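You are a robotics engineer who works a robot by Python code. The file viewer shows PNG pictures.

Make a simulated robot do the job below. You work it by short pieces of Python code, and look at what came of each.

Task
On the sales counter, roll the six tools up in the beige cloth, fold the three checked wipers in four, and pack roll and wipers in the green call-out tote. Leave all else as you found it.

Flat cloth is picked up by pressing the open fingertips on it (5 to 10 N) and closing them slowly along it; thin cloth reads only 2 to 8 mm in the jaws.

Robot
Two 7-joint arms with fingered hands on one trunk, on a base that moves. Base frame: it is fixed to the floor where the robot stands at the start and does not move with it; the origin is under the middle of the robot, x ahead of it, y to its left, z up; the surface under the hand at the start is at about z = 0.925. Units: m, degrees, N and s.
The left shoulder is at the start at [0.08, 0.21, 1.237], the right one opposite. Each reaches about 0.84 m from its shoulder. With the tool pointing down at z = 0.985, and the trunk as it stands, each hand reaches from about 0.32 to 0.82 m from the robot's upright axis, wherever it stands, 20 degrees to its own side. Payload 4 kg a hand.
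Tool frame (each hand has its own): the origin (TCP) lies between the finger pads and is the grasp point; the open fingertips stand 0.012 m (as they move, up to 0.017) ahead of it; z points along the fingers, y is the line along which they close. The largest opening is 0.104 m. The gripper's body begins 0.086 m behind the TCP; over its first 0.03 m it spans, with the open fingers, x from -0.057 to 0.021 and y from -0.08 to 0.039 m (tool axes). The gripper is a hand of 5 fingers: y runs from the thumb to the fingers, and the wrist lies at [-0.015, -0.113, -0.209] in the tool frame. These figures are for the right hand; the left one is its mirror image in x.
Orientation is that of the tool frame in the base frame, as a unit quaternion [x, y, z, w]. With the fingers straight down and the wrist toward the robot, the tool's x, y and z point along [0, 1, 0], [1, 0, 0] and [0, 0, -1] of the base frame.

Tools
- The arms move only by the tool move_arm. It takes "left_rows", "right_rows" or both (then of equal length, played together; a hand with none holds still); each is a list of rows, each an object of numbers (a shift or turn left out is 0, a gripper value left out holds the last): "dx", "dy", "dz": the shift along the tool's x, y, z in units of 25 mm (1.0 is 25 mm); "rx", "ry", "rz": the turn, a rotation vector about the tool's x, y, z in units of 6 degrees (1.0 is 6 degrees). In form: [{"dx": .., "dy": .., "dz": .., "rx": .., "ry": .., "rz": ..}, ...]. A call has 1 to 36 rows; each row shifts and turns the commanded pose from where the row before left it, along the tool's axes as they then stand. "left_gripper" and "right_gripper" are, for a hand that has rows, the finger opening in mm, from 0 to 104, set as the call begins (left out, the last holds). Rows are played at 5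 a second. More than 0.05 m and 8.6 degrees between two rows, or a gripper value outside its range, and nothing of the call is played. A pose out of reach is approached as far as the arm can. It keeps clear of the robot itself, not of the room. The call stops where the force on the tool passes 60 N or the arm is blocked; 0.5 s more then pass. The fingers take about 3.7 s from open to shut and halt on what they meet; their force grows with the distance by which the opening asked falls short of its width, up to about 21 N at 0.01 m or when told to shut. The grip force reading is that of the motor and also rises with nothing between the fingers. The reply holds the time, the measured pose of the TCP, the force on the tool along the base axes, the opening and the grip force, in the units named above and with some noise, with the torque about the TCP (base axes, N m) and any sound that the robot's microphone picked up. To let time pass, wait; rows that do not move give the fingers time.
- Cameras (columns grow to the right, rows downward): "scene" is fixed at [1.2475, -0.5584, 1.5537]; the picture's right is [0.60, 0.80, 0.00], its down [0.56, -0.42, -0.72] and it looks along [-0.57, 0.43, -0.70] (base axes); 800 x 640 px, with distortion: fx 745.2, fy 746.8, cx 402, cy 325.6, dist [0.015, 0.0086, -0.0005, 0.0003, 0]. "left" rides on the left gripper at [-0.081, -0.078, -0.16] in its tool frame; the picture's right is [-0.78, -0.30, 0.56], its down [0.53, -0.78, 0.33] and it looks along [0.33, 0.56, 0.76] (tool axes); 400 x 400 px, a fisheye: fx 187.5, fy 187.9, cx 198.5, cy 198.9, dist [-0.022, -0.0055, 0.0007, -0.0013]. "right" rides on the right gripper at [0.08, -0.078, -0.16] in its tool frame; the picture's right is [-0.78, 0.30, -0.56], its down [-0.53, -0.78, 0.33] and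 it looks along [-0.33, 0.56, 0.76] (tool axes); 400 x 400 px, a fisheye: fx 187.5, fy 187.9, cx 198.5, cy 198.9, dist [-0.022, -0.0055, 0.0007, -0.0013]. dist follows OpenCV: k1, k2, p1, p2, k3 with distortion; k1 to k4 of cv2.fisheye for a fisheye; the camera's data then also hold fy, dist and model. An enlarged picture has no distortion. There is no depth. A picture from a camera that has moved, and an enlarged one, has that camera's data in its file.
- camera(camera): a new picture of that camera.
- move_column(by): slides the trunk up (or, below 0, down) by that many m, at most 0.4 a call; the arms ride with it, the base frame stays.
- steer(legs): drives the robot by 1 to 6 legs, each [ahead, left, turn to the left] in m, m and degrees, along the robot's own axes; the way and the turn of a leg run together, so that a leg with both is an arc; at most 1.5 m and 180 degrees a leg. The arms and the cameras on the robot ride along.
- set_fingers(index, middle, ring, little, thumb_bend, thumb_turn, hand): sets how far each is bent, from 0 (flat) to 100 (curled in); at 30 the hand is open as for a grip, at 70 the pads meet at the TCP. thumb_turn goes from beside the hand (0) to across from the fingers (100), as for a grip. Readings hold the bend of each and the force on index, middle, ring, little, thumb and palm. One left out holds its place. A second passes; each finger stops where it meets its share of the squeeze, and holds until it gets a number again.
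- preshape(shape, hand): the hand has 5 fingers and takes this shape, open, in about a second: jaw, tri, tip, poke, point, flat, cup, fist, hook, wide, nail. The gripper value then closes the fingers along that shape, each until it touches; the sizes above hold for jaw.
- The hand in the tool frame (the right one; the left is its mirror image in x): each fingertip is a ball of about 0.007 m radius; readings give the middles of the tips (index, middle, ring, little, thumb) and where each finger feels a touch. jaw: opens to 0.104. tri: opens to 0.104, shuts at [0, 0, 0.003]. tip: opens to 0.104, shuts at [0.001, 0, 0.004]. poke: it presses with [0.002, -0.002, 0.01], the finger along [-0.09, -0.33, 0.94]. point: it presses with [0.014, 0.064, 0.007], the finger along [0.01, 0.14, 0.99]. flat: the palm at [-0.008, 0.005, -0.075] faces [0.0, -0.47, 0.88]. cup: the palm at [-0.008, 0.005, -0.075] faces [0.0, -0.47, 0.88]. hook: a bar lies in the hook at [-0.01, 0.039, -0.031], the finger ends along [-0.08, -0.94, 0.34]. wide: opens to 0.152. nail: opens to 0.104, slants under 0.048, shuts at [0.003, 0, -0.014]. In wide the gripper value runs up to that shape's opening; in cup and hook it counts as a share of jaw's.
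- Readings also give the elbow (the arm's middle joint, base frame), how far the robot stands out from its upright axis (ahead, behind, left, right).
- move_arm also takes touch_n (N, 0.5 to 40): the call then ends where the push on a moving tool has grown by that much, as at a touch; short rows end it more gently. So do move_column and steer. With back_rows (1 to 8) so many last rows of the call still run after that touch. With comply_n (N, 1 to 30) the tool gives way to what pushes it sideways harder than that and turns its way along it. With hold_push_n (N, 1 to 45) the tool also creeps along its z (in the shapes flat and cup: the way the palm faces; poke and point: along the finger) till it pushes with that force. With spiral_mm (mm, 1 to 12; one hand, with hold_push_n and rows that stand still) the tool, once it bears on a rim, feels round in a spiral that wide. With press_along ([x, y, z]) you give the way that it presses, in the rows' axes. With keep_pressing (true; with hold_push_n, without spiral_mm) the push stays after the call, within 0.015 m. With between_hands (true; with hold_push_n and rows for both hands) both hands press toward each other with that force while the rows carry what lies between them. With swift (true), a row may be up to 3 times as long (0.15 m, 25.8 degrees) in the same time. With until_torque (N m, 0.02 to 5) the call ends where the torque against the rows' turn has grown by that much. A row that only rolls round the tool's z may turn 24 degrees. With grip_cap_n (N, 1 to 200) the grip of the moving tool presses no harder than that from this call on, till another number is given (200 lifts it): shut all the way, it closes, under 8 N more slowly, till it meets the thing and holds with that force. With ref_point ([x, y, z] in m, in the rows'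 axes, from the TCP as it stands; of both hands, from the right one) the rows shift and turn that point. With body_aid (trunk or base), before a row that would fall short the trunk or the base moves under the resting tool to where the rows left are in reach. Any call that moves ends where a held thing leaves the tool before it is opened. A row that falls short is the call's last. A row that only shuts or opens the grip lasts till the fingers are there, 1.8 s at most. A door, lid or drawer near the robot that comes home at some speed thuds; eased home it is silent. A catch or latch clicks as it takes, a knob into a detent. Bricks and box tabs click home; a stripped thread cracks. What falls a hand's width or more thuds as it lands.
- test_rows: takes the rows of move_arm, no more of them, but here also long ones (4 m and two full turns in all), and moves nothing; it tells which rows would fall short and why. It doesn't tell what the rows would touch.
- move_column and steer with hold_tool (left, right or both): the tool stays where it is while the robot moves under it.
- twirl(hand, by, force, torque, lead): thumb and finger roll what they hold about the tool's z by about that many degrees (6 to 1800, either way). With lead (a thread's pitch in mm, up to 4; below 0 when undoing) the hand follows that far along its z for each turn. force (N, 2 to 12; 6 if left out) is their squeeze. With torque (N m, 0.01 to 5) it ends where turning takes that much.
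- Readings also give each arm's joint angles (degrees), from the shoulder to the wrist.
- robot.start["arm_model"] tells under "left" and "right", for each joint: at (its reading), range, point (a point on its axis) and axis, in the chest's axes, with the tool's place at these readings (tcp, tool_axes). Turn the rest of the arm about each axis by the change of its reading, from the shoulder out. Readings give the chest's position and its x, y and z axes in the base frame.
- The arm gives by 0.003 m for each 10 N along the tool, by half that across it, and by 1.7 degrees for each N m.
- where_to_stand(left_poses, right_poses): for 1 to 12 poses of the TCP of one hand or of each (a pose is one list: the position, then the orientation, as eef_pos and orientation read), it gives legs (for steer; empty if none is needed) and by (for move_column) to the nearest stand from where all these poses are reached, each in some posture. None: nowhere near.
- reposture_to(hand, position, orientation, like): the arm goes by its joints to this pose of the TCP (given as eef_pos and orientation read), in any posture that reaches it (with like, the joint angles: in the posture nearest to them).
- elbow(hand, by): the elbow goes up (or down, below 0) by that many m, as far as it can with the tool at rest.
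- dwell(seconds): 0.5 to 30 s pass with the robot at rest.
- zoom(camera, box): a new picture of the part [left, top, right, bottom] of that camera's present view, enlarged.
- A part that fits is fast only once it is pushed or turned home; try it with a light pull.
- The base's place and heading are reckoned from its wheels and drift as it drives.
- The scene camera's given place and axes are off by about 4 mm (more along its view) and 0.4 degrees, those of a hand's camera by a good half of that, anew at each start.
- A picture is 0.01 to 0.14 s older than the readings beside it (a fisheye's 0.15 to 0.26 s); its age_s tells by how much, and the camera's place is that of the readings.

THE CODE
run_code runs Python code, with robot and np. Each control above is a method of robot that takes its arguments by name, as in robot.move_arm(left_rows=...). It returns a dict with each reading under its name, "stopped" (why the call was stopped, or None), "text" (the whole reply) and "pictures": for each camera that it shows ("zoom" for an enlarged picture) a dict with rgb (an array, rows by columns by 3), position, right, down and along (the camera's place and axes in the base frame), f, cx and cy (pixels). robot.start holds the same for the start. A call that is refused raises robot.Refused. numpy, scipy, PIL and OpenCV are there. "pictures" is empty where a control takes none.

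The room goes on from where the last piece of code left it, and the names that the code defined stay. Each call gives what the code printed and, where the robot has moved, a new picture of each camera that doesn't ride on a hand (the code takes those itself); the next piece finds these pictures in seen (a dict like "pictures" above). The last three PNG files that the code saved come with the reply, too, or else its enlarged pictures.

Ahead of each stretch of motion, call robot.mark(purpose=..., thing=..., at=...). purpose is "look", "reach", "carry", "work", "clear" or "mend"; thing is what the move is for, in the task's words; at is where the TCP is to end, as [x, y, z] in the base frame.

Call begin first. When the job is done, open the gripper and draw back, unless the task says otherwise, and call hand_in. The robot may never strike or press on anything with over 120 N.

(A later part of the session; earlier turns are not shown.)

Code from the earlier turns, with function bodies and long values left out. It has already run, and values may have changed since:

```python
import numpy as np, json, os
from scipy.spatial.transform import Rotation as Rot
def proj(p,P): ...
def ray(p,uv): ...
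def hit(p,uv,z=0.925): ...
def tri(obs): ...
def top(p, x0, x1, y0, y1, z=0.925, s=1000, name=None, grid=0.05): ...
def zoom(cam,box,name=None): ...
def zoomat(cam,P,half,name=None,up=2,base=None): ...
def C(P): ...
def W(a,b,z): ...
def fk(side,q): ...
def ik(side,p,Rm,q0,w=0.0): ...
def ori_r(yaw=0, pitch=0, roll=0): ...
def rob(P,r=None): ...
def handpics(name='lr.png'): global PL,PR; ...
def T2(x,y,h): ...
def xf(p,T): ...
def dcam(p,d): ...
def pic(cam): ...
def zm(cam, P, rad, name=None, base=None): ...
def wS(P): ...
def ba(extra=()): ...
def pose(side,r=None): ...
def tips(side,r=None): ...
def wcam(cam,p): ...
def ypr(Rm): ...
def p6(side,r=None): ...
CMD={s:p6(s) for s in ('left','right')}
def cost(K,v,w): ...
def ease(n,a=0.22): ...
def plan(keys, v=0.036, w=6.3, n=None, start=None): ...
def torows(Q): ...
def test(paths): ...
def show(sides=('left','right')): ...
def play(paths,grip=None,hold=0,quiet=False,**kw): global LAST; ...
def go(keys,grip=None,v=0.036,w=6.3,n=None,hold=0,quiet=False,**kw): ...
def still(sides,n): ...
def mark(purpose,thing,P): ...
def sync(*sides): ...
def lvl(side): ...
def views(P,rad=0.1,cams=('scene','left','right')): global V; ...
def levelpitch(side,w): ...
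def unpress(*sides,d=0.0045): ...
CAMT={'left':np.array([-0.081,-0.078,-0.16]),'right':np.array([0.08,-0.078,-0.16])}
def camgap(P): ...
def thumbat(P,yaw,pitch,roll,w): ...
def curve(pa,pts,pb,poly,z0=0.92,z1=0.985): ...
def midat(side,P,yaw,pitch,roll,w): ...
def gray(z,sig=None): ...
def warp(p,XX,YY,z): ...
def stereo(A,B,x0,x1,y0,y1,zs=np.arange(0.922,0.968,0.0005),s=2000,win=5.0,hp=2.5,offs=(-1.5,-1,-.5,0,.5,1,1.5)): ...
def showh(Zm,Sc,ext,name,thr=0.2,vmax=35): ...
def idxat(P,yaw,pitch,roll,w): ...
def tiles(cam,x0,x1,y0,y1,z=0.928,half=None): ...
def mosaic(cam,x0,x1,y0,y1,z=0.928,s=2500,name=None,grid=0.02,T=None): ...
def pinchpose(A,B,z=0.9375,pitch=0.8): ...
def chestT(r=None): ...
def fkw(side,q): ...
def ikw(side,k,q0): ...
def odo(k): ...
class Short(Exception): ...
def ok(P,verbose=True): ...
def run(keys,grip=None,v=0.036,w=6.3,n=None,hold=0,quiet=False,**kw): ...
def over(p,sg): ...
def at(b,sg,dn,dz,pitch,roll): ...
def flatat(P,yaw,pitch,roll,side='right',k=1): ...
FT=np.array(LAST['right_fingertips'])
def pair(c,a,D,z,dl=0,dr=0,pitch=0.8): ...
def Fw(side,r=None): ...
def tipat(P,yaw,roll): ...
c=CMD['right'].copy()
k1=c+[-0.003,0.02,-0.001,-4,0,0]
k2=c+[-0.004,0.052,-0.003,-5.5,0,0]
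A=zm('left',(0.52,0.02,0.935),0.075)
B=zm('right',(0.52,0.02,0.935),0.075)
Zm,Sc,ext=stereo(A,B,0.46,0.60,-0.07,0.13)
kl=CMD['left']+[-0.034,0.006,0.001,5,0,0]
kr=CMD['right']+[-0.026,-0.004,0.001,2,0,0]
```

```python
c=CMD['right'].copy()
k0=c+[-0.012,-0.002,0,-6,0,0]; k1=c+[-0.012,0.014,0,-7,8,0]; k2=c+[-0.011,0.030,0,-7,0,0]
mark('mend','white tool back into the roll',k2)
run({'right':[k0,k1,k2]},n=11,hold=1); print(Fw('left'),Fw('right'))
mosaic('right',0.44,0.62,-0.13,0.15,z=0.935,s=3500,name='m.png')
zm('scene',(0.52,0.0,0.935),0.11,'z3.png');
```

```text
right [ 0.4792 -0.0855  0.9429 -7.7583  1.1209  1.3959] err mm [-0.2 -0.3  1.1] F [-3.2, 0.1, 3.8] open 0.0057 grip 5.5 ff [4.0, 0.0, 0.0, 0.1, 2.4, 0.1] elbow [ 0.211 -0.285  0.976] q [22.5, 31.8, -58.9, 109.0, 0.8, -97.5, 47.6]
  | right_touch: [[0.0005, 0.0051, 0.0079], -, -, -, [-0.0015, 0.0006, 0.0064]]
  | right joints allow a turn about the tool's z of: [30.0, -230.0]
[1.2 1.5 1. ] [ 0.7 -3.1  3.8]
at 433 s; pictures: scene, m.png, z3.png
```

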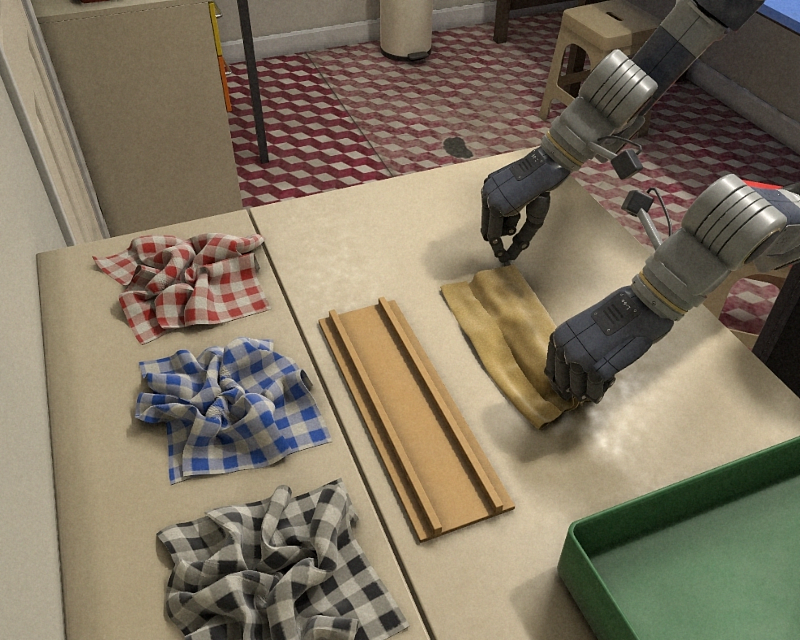

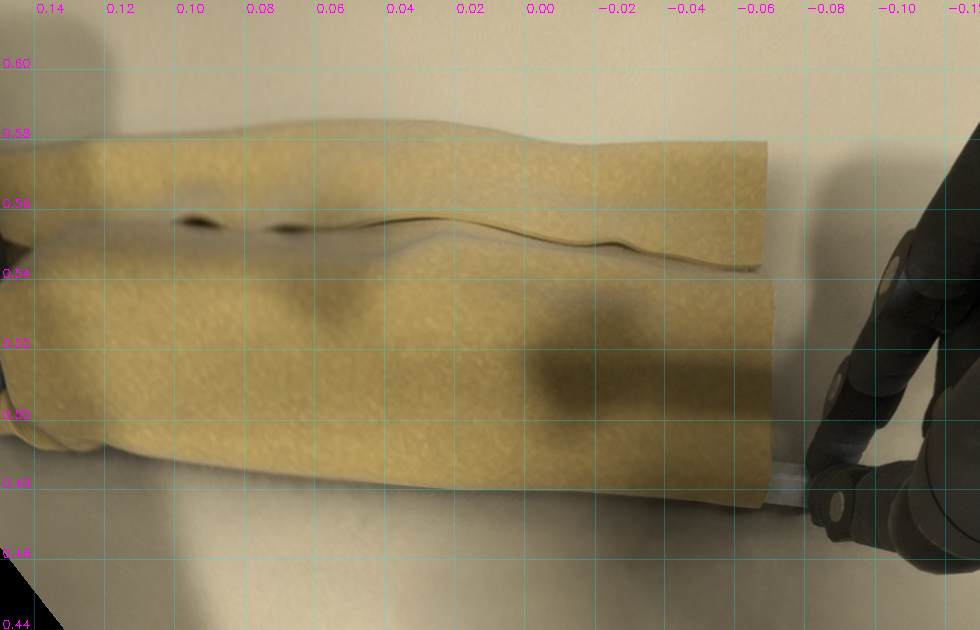

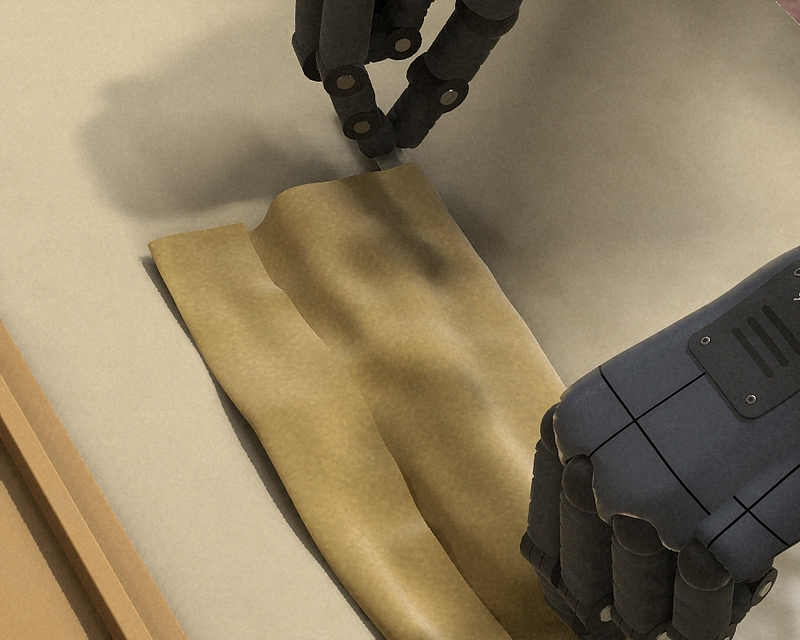

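```python
def littleat(P,yaw,pitch,tilt):
    Rm=Rot.from_rotvec(np.radians(tilt)*np.array([np.cos(np.radians(yaw)),np.sin(np.radians(yaw)),0])).as_matrix()@ori_r(yaw,pitch,0)
    return np.r_[np.array(P)-Rm@FT[3],ypr(Rm)]
kf=littleat((0.478,-0.125,0.9335),96,22,9); Rm=ori_r(*kf[3:])
print(kf,np.round(kf[:3]+FT@Rm.T,4),'wrist',kf[:3]+Rm@[-0.015,-0.113,-0.209],'cam',kf[:3]+Rm@CAMT['right'])
unpress('right',d=0.001)
c=CMD['right'].copy(); k1=c+[0,-0.004,0.012,1,0,0]; k2=np.array([0.475,-0.15,0.985,30,6,0])
mark('mend','white tool back into the roll',k2)
print(ok(plan({'right':[k1,k2,kf+[0,-0.01,0.03,-10,-3,0],kf,kf+[0.004,0.085,0,0,0,0]]})))
run({'right':[k1,k2]},grip={'right':14})
Zt=zm('right',(0.495,-0.075,0.935),0.035,'z2.png'); Zs=zm('scene',(0.50,-0.07,0.935),0.05,'z3.png')
```

```text
[ 0.4196 -0.1886  0.8794 92.3835 21.7153  9.6939] [[ 0.4093 -0.1083  0.9399]
 [ 0.43   -0.0963  0.9353]
 [ 0.4522 -0.1033  0.9334]
 [ 0.478  -0.125   0.9335]
 [ 0.3856 -0.157   0.9499]] wrist [ 0.477  -0.3667  1.0267] cam [ 0.3733 -0.3265  1.0096]
True
right [ 0.4758 -0.1498  0.9844 30.0541  5.9174  0.1487] err mm [ 0.8  0.2 -0.6] F [1.5, -1.6, -0.1] open 0.0139 grip 0.0 ff [0.1, 0.0, 0.0, 0.0, 0.1, 0.0] elbow [ 0.17  -0.334  0.977] q [47.1, 32.5, -53.7, 114.6, 37.6, -86.9, -3.6]
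  | right joints allow a turn about the tool's z of: [70.0, -190.0]
at 435 s; pictures: scene, z2.png, z3.png
```

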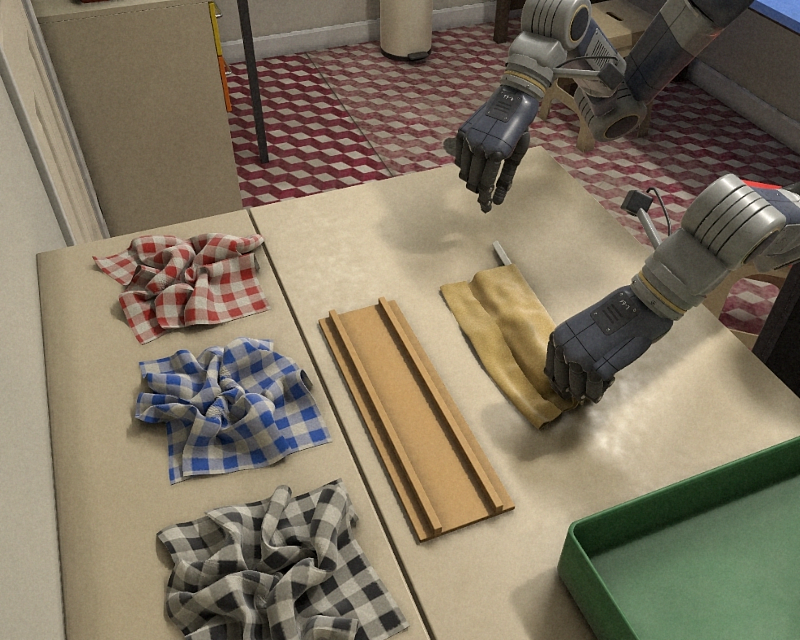

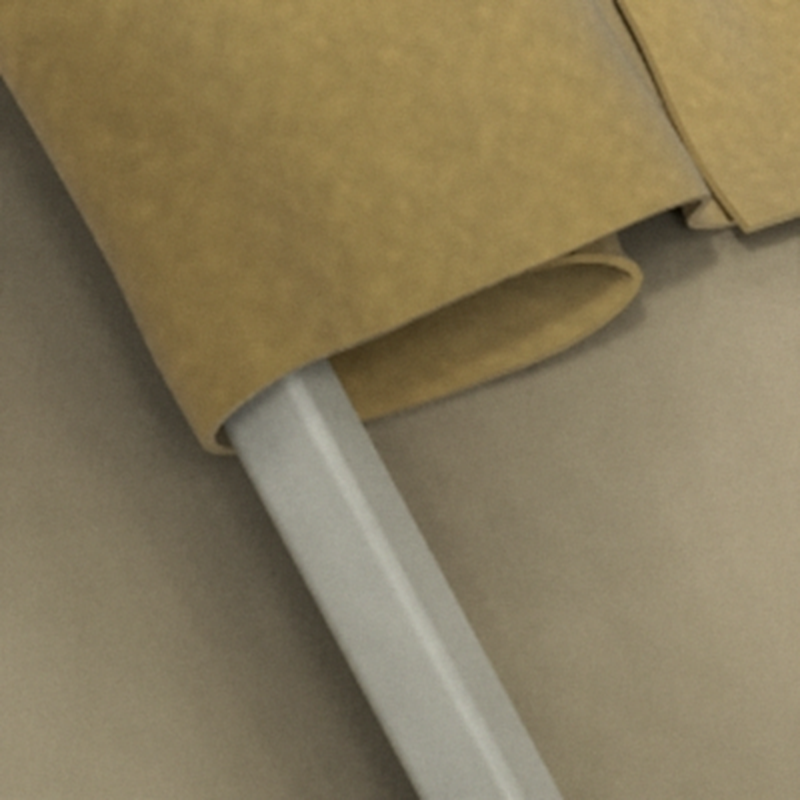

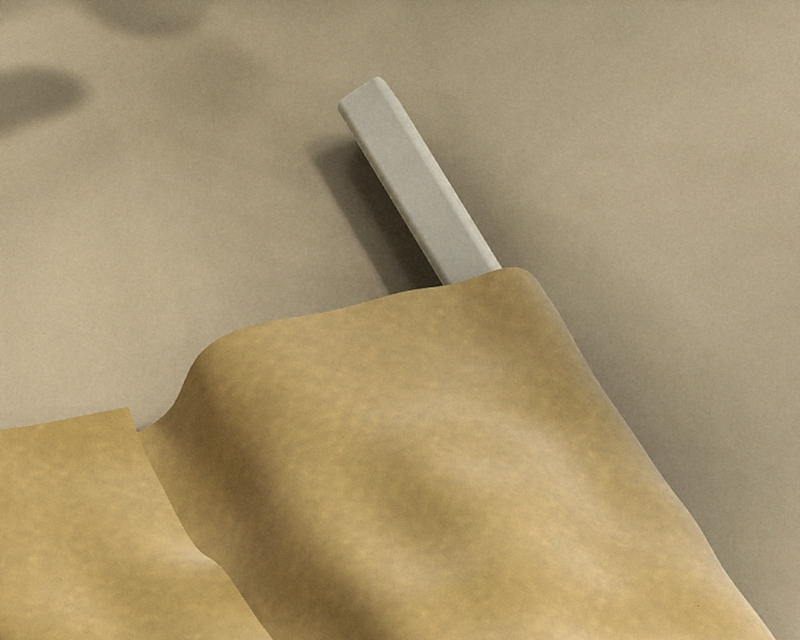

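```python
mark('mend','beige cloth roll',(0.571,-0.05,0.96))
play(still(['left'],3),grip={'left':24},quiet=True)
kl=np.array([0.569,0.160,0.962,-6,0.8,0]); kr=np.array([0.571,-0.050,0.962,6,0.8,0])
P=plan({'left':[CMD['left']+[0,0,0.026,0,0,0],kl+[-0.01,0,0.012,0,0,0],kl],'right':[(0.52,-0.11,0.988,20,4,0),kr+[-0.01,-0.012,0.015,3,0,0],kr]})
print(camgap(P),ok(P)); play(P,grip={'right':24})
mosaic('scene',0.45,0.62,-0.14,0.22,z=0.932,s=3000,name='m.png')
Zl=zm('left',(0.56,0.15,0.93),0.05,'z1.png'); Zr_=zm('right',(0.56,-0.04,0.93),0.05,'z2.png')
```

```text
[0.219 0.191 0.145 0.11  0.082 0.067] True
left [ 0.5692  0.161   0.9607 -6.2172  0.5629  0.1059] err mm [ 0.2  1.  -1.3] F [0.7, 0.5, 1.4] open 0.0249 grip 0.0 ff [0.1, 0.0, 0.0, 0.0, 0.1, 0.0] elbow [0.228 0.049 1.028] q [-42.6, 47.9, 59.1, 94.3, -24.3, -83.5, -31.3]
right [ 0.5707 -0.0489  0.9618  6.1535  0.5801 -0.0696] err mm [-0.3  1.1 -0.2] F [0.6, -0.1, 2.4] open 0.0231 grip 0.0 ff [0.0, 0.0, 0.0, 0.1, 0.0, 0.1] elbow [ 0.286 -0.279  1.029] q [13.9, 48.5, -52.6, 87.9, 17.2, -85.8, 36.7]
  | left joints allow a turn about the tool's z of: [80.0, -150.0]
  | right joints allow a turn about the tool's z of: [120.0, -130.0]
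at 438 s; pictures: scene, m.png, z1.png, z2.png
```

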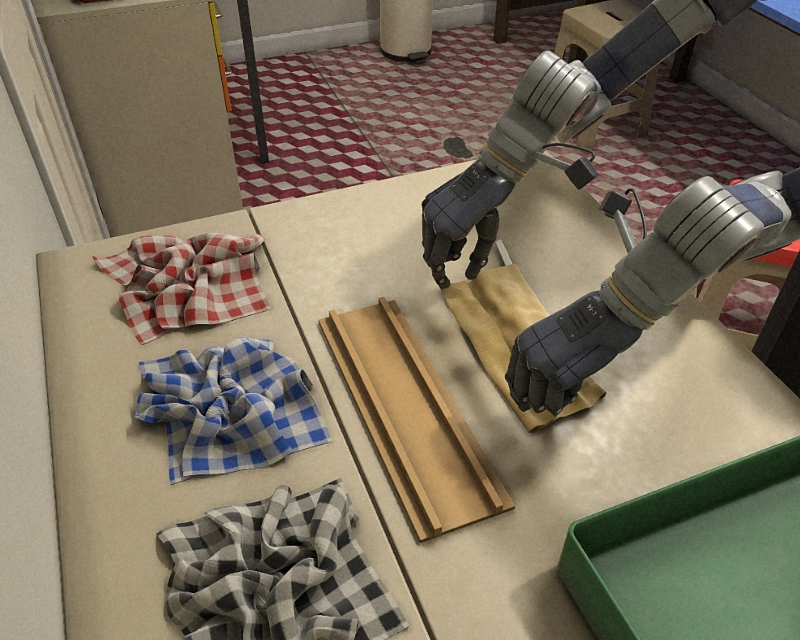

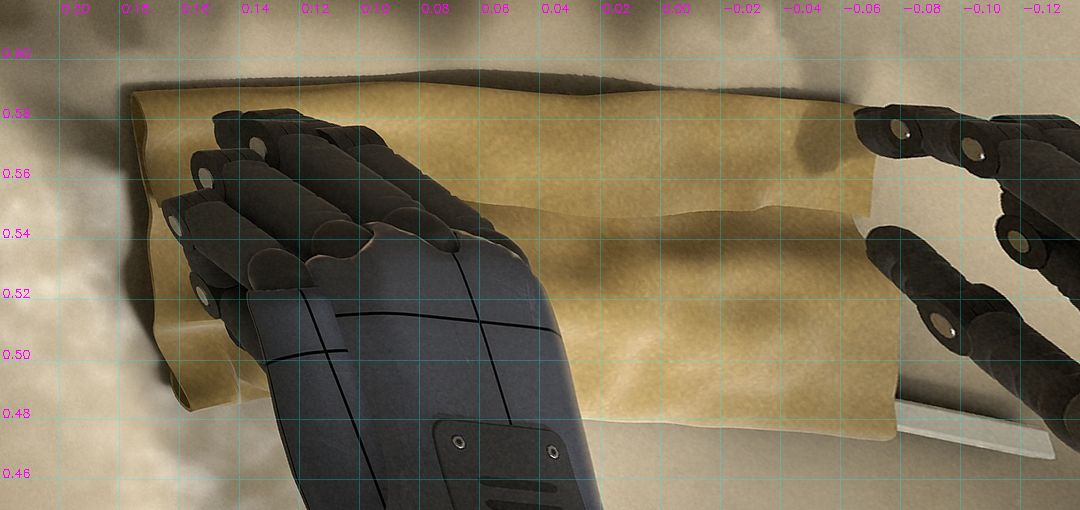

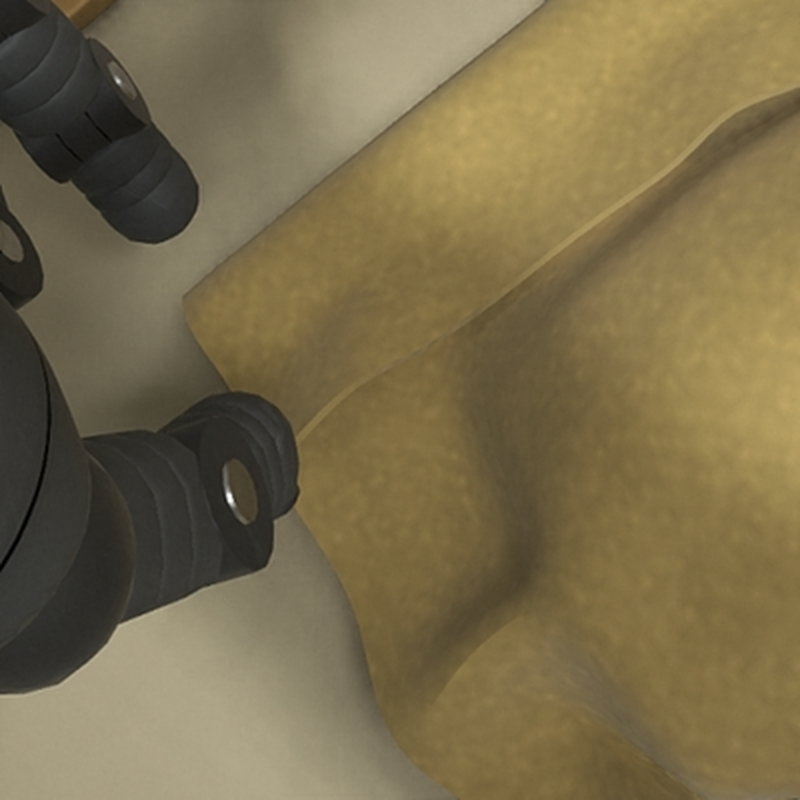

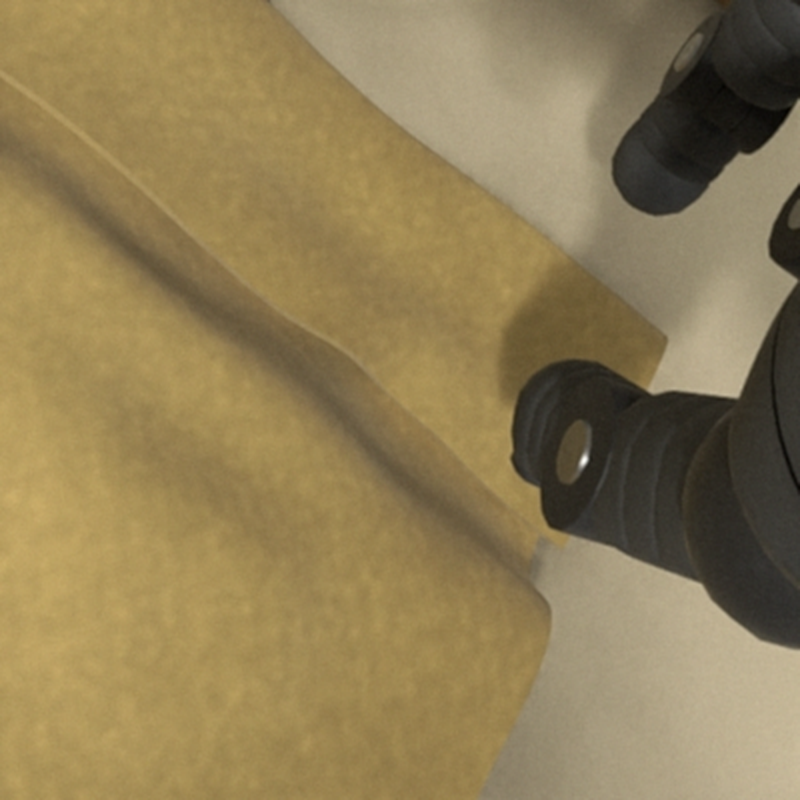

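```python
kl=np.array([0.566,0.157,0.9388,-5,0.8,0]); kr=np.array([0.558,-0.053,0.9388,5,0.8,0])
mark('mend','beige cloth tail',kr)
run({'left':[kl],'right':[kr]},grip={'left':25,'right':30},n=5,quiet=True)
play(still(['left','right'],4),hold_push_n=7)
go({'left':[kl+[-0.010,0.001,0,0,0,0]],'right':[kr+[-0.014,-0.001,0,0,0,0]]},grip={'left':0,'right':0},n=6,hold=3,hold_push_n=7,grip_cap_n=10)
Zl=zm('left',(0.56,0.15,0.93),0.05,'z1.png'); Zr_=zm('right',(0.55,-0.04,0.93),0.05,'z2.png')
```

```text
left [ 0.5665  0.1581  0.939  -5.0497  0.5438  0.213 ] err mm [0.5 1.1 0.2] F [1.5, -0.3, 7.3] open 0.0242 grip 0.1 ff [0.0, 0.1, 0.1, 0.0, 0.0, 0.0] elbow [0.214 0.052 1.017] q [-44.4, 44.8, 60.4, 93.5, -23.2, -80.1, -29.0]
right [ 0.5576 -0.0512  0.9375  5.3419  0.6561  0.4012] err mm [-0.4  1.8 -1.3] F [0.9, -1.9, 7.0] open 0.0319 grip 0.2 ff [0.0, 0.1, 0.0, 0.1, 0.0, 0.1] elbow [ 0.266 -0.282  1.011] q [15.6, 43.6, -54.3, 89.8, 13.9, -83.8, 37.7]
  | left joints allow a turn about the tool's z of: [90.0, -150.0]
  | right joints allow a turn about the tool's z of: [70.0, -140.0]
left [ 0.5569  0.1579  0.9392 -5.1826  0.7899  0.1413] err mm [ 0.9 -0.1  0.4] F [-1.2, -1.0, 6.8] open 0.0 grip 10.3 ff [0.1, 0.0, 0.1, 0.0, 0.1, 0.1] elbow [0.207 0.054 1.012] q [-45.7, 43.4, 61.0, 95.9, -22.2, -80.9, -29.0]
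right [ 0.5443 -0.0542  0.9377  5.2294  0.9136  0.0789] err mm [ 0.3 -0.2 -1.1] F [0.2, 0.1, 6.1] open 0.0 grip 9.8 ff [0.0, 0.0, 0.0, 0.0, 0.0, 0.1] elbow [ 0.258 -0.284  1.005] q [16.8, 41.7, -55.1, 93.1, 12.4, -85.4, 37.9]
  | left joints allow a turn about the tool's z of: [80.0, -170.0]
  | right joints allow a turn about the tool's z of: [60.0, -160.0]
at 444 s; pictures: scene, z1.png, z2.png
```

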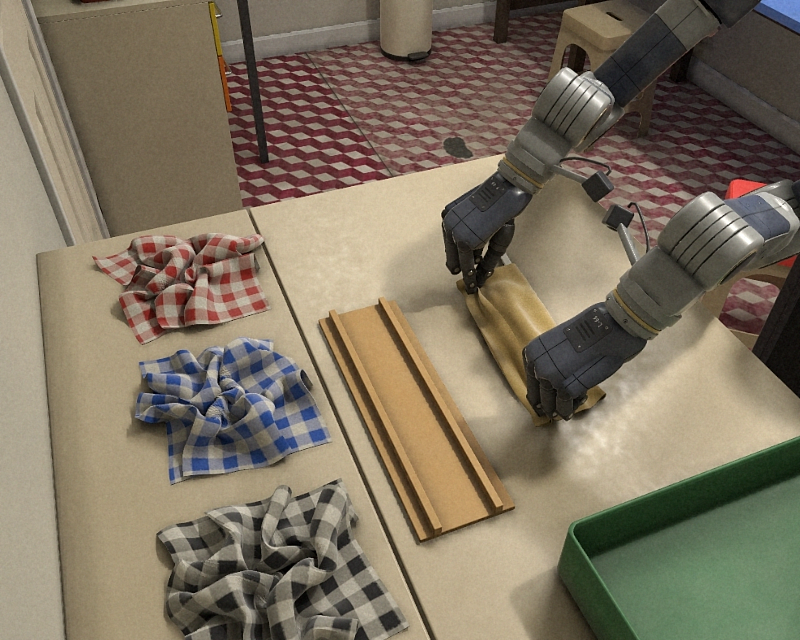

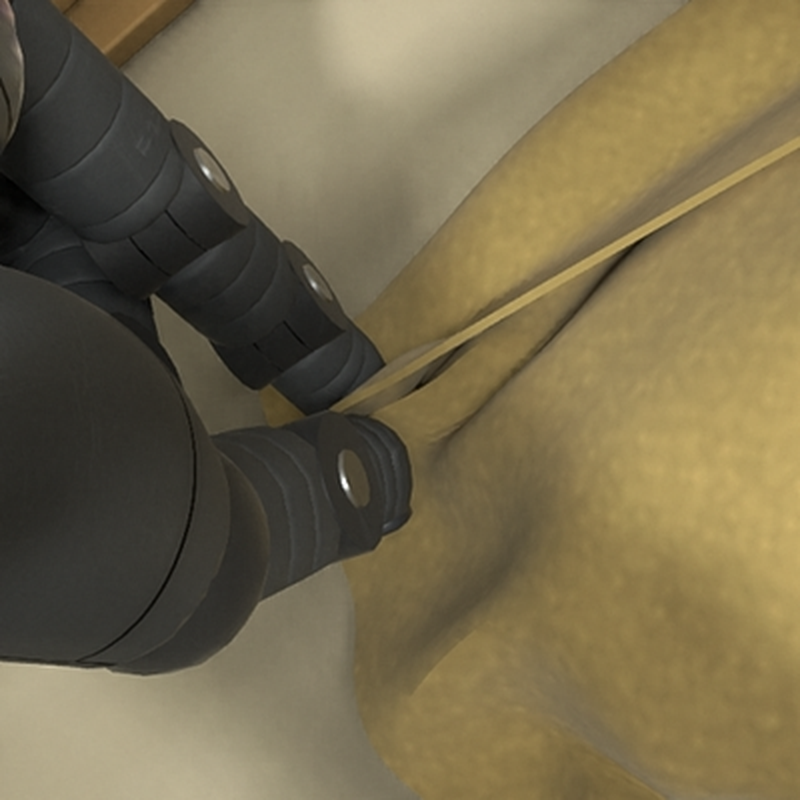

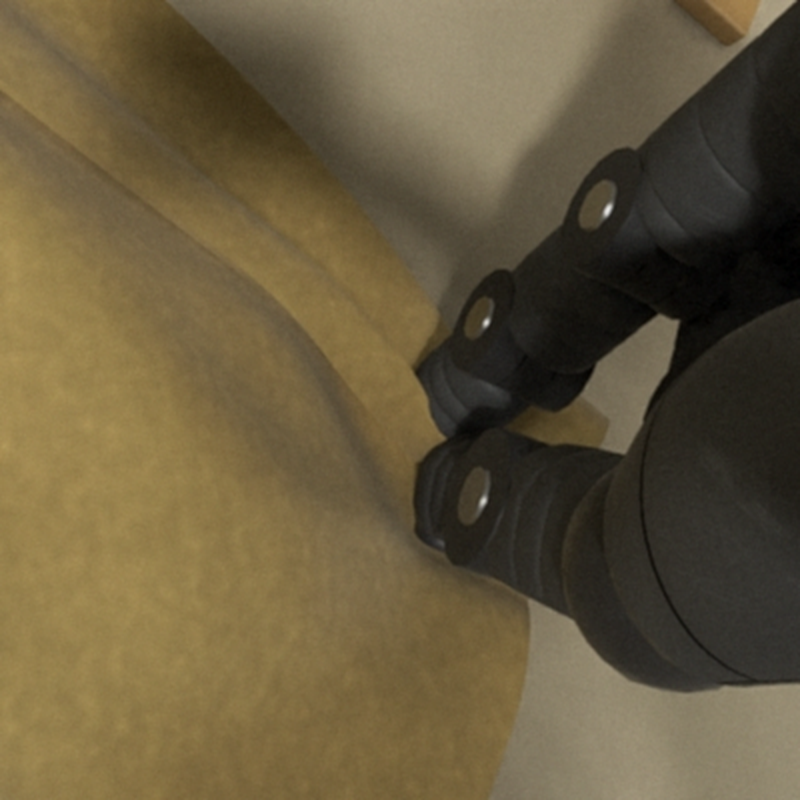

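```python
unpress('left','right',d=0.0022)
L0_,R0_=CMD['left'].copy(),CMD['right'].copy()
ks_l=[L0_+[-0.003,0,0.022,0,0,0],L0_+[-0.022,0,0.052,0,0,0],L0_+[-0.058,0,0.068,0,0,0]]
ks_r=[R0_+[-0.003,0,0.022,0,0,0],R0_+[-0.022,0,0.052,0,0,0],R0_+[-0.058,0,0.068,0,0,0]]
mark('mend','beige cloth tail',ks_r[-1])
run({'left':ks_l,'right':ks_r},n=9,hold=1)
zm('scene',(0.51,0.04,0.95),0.12,'z1.png'); zm('scene',(0.51,0.14,0.95),0.05,'z2.png');
```

```text
left [ 0.4988  0.159   1.0031 -5.0701  0.6572  0.2333] err mm [-0.1  1.1 -1.9] F [-1.3, -0.1, -1.1] open 0.0 grip 9.8 ff [0.0, 0.0, 0.1, 0.1, 0.0, 0.0] elbow [0.202 0.04  1.019] q [-49.4, 45.6, 58.2, 111.8, -26.8, -96.2, -31.1]
right [ 0.4862 -0.0531  1.002   5.2298  0.571   0.0493] err mm [-0.1  1.1 -1.5] F [0.4, -1.4, -0.6] open 0.0 grip 9.8 ff [0.1, 0.1, 0.1, 0.0, 0.0, 0.0] elbow [ 0.269 -0.281  1.012] q [15.3, 44.1, -52.6, 108.1, 14.3, -102.5, 40.7]
  | left joints allow a turn about the tool's z of: [40.0, -190.0]
  | right joints allow a turn about the tool's z of: [20.0, -210.0]
at 447 s; pictures: scene, z1.png, z2.png
```

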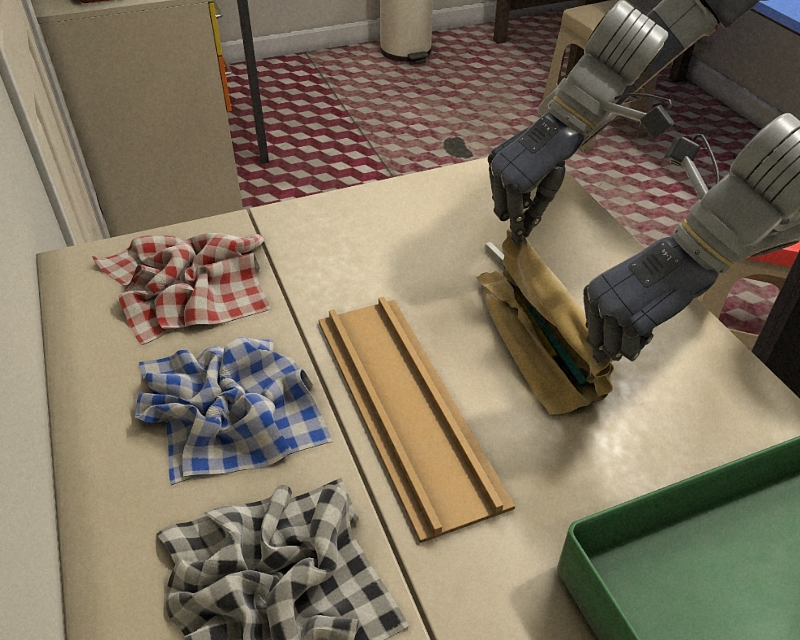

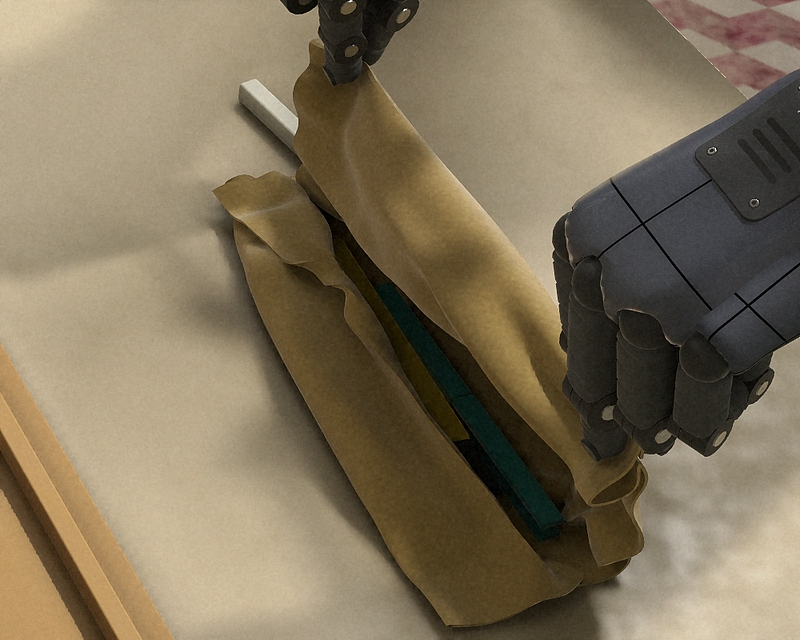

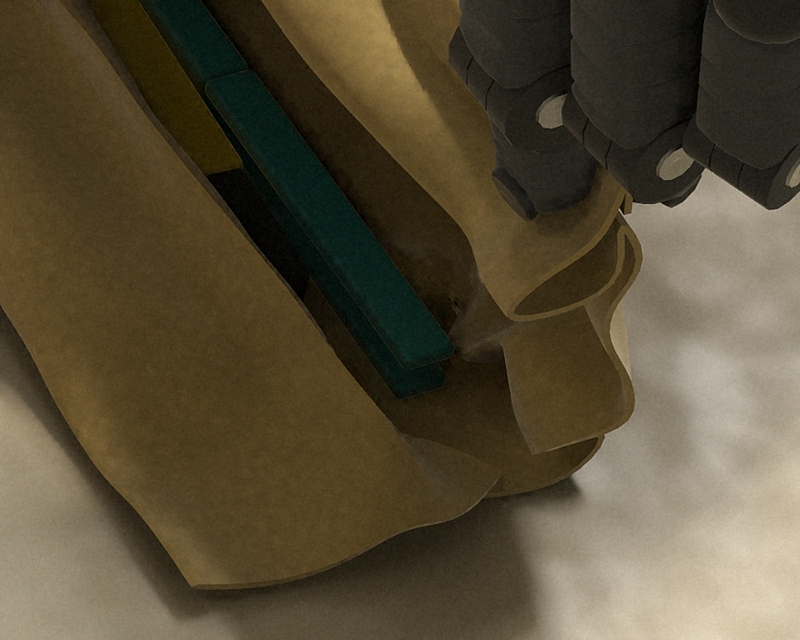

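```python
zm('left',(0.485,0.13,0.96),0.06,'z1.png'); zm('right',(0.48,-0.03,0.96),0.06,'z2.png'); zm('scene',(0.51,-0.05,0.95),0.05,'z3.png');
```

```text
at 447 s; pictures: z1.png, z2.png, z3.png
```

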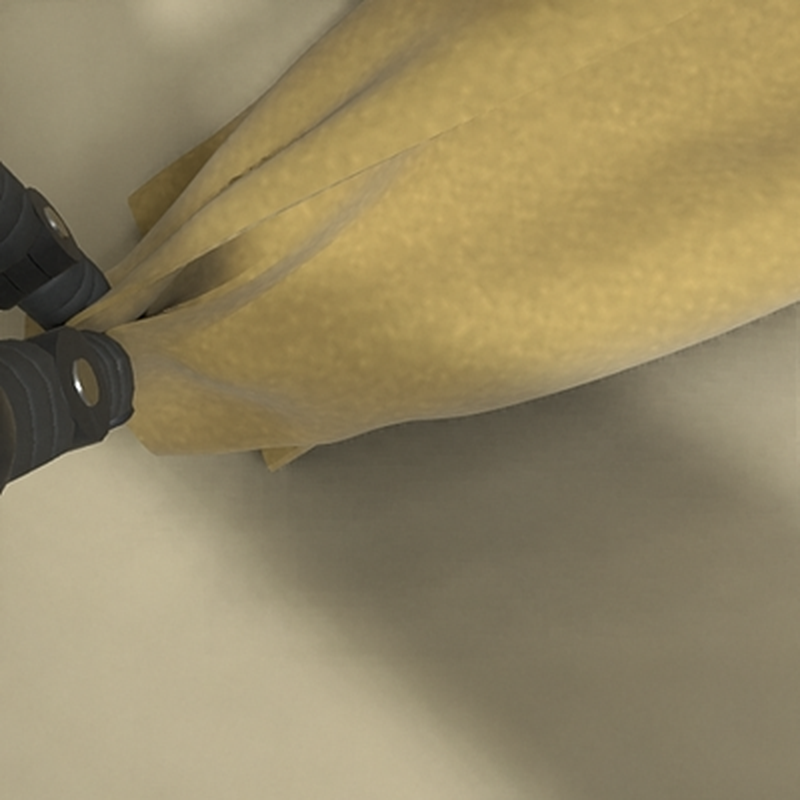

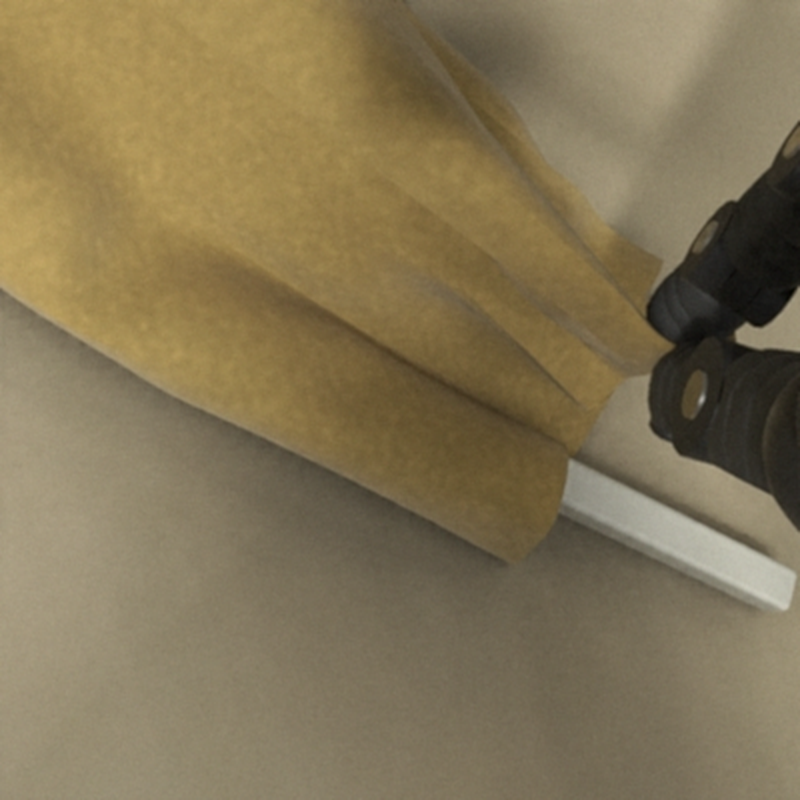

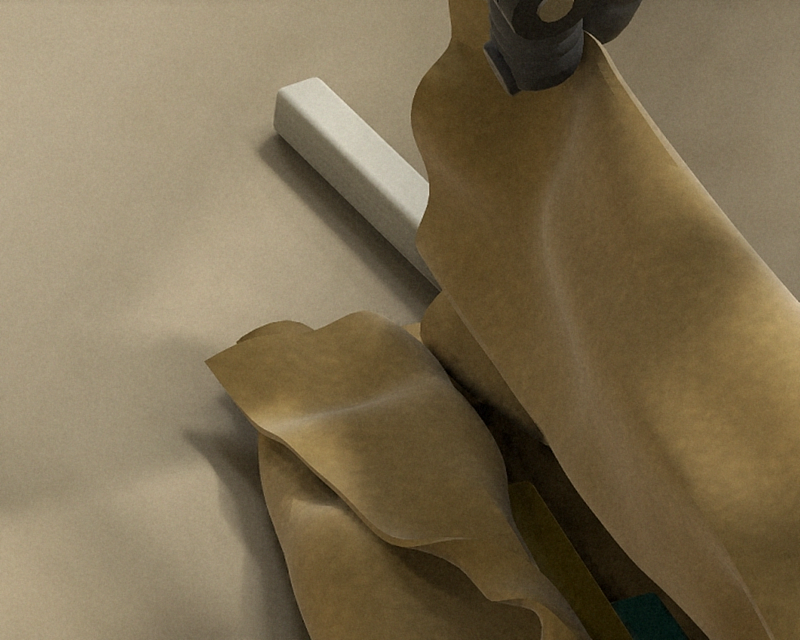

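```python
ks_l=[np.array([0.455,0.158,0.995,-3,0,0]),np.array([0.42,0.158,0.968,0,-2,0]),np.array([0.402,0.158,0.944,2,-3,0])]
ks_r=[np.array([0.43,-0.054,1.015,8,-1,0]),np.array([0.38,-0.054,0.985,12,-3,0]),np.array([0.357,-0.054,0.946,14,-4,0])]
P=plan({'left':ks_l,'right':ks_r},n=11); print(camgap(P))
mark('mend','beige cloth tail',ks_r[-1])
run({'left':ks_l,'right':ks_r},n=11,hold=1)
zm('scene',(0.46,0.04,0.935),0.13,'z1.png'); zm('left',(0.47,0.08,0.935),0.07,'z2.png'); zm('right',(0.47,0.0,0.935),0.07,'z3.png');
```

```text
[0.067 0.068 0.069 0.071 0.075 0.078 0.082 0.086 0.088 0.09  0.091 0.092]
left [ 0.4016  0.1586  0.942   2.236  -2.9124  0.2486] err mm [-0.4  0.6 -2. ] F [-1.5, 0.4, -1.3] open 0.0 grip 10.0 ff [0.0, 0.1, 0.0, 0.1, 0.0, 0.0] elbow [0.084 0.094 0.958] q [-78.2, 22.8, 77.5, 126.7, -20.7, -94.8, -11.8]
right [ 0.357  -0.0521  0.9455 14.0705 -4.3574  0.0755] err mm [-0.   1.9 -0.5] F [1.9, -1.3, 0.9] open 0.0 grip 10.4 ff [0.1, 0.0, 0.0, 0.1, 0.1, 0.0] elbow [ 0.163 -0.283  0.957] q [30.5, 22.3, -72.7, 126.7, 4.7, -104.7, 34.5]
  | left joints allow a turn about the tool's z of: [40.0, -130.0]
  | right joints allow a turn about the tool's z of: [20.0, -240.0]
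at 449 s; pictures: scene, z1.png, z2.png, z3.png
```

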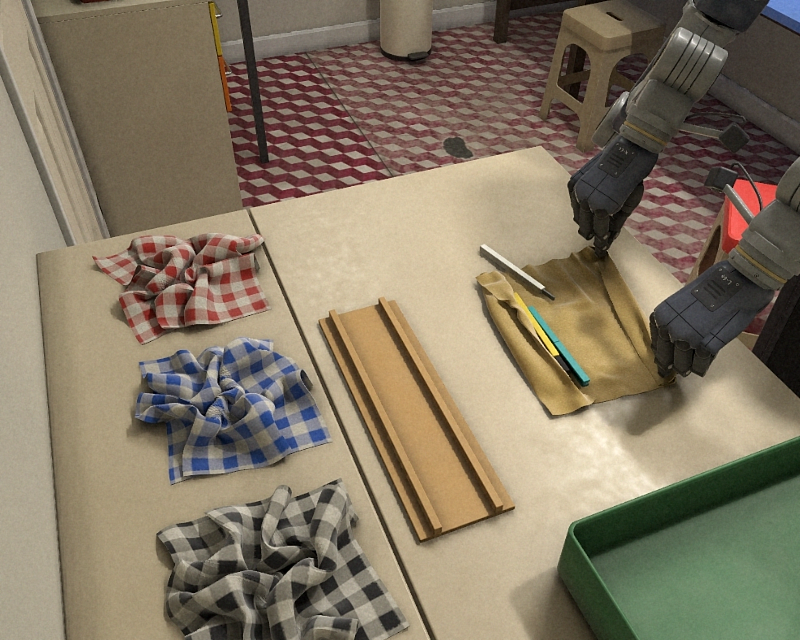

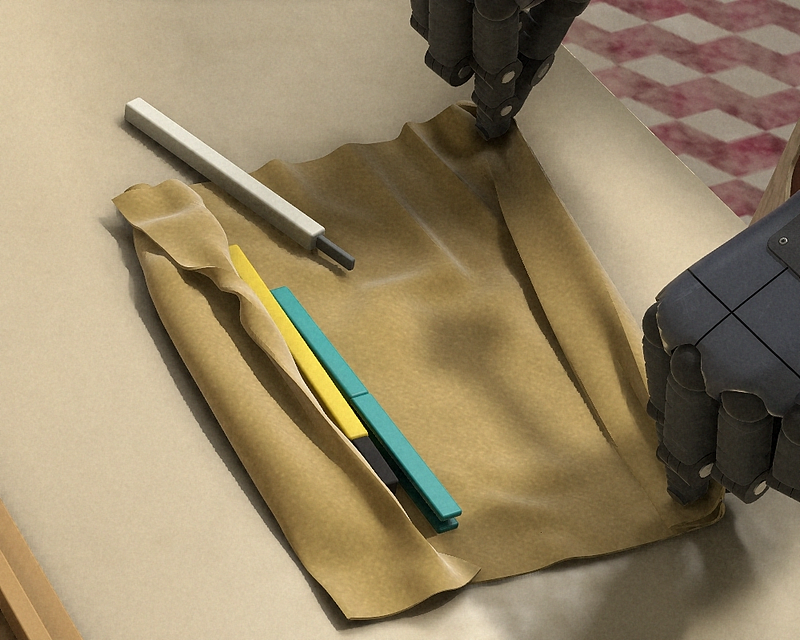

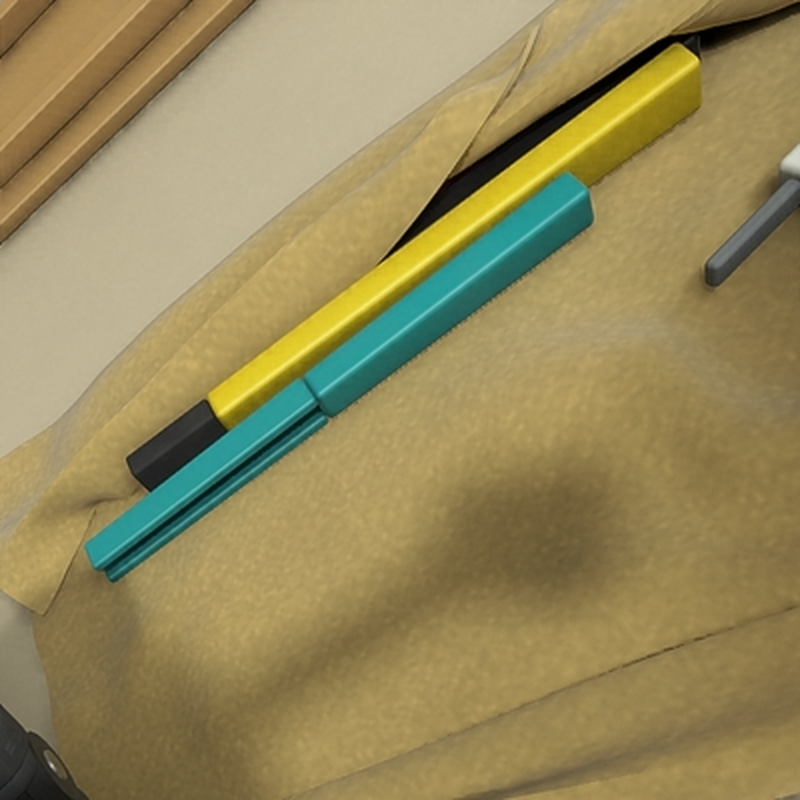

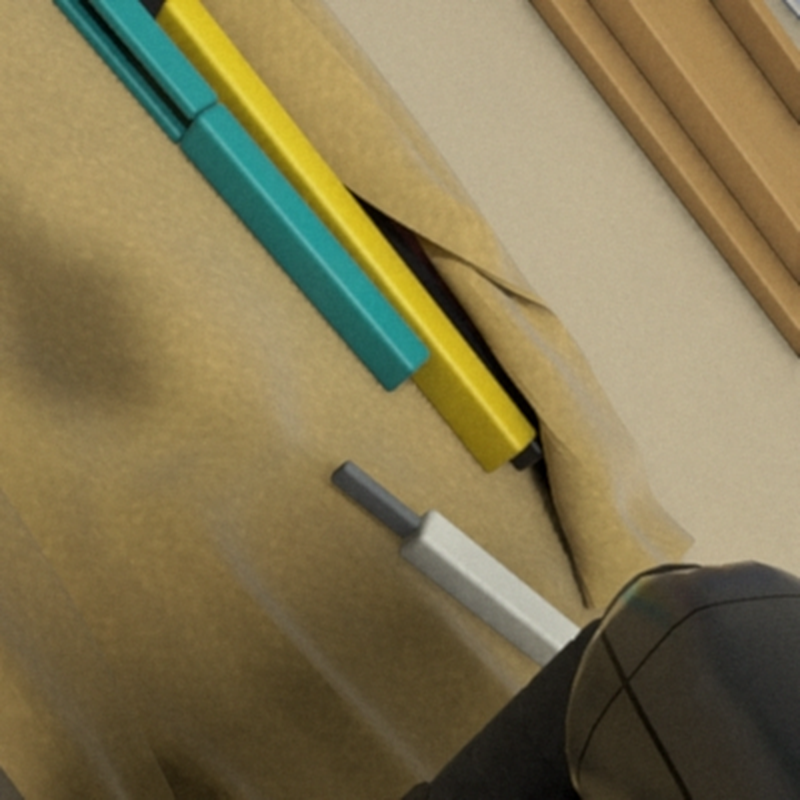

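```python
Zs=zm('scene',(0.40,0.155,0.94),0.04,'z1.png'); Zl=zm('left',(0.41,0.15,0.94),0.04,'z2.png')
mosaic('scene',0.32,0.58,-0.14,0.20,z=0.934,s=3300,name='m.png');
```

```text
at 449 s; pictures: z1.png, z2.png, m.png
```

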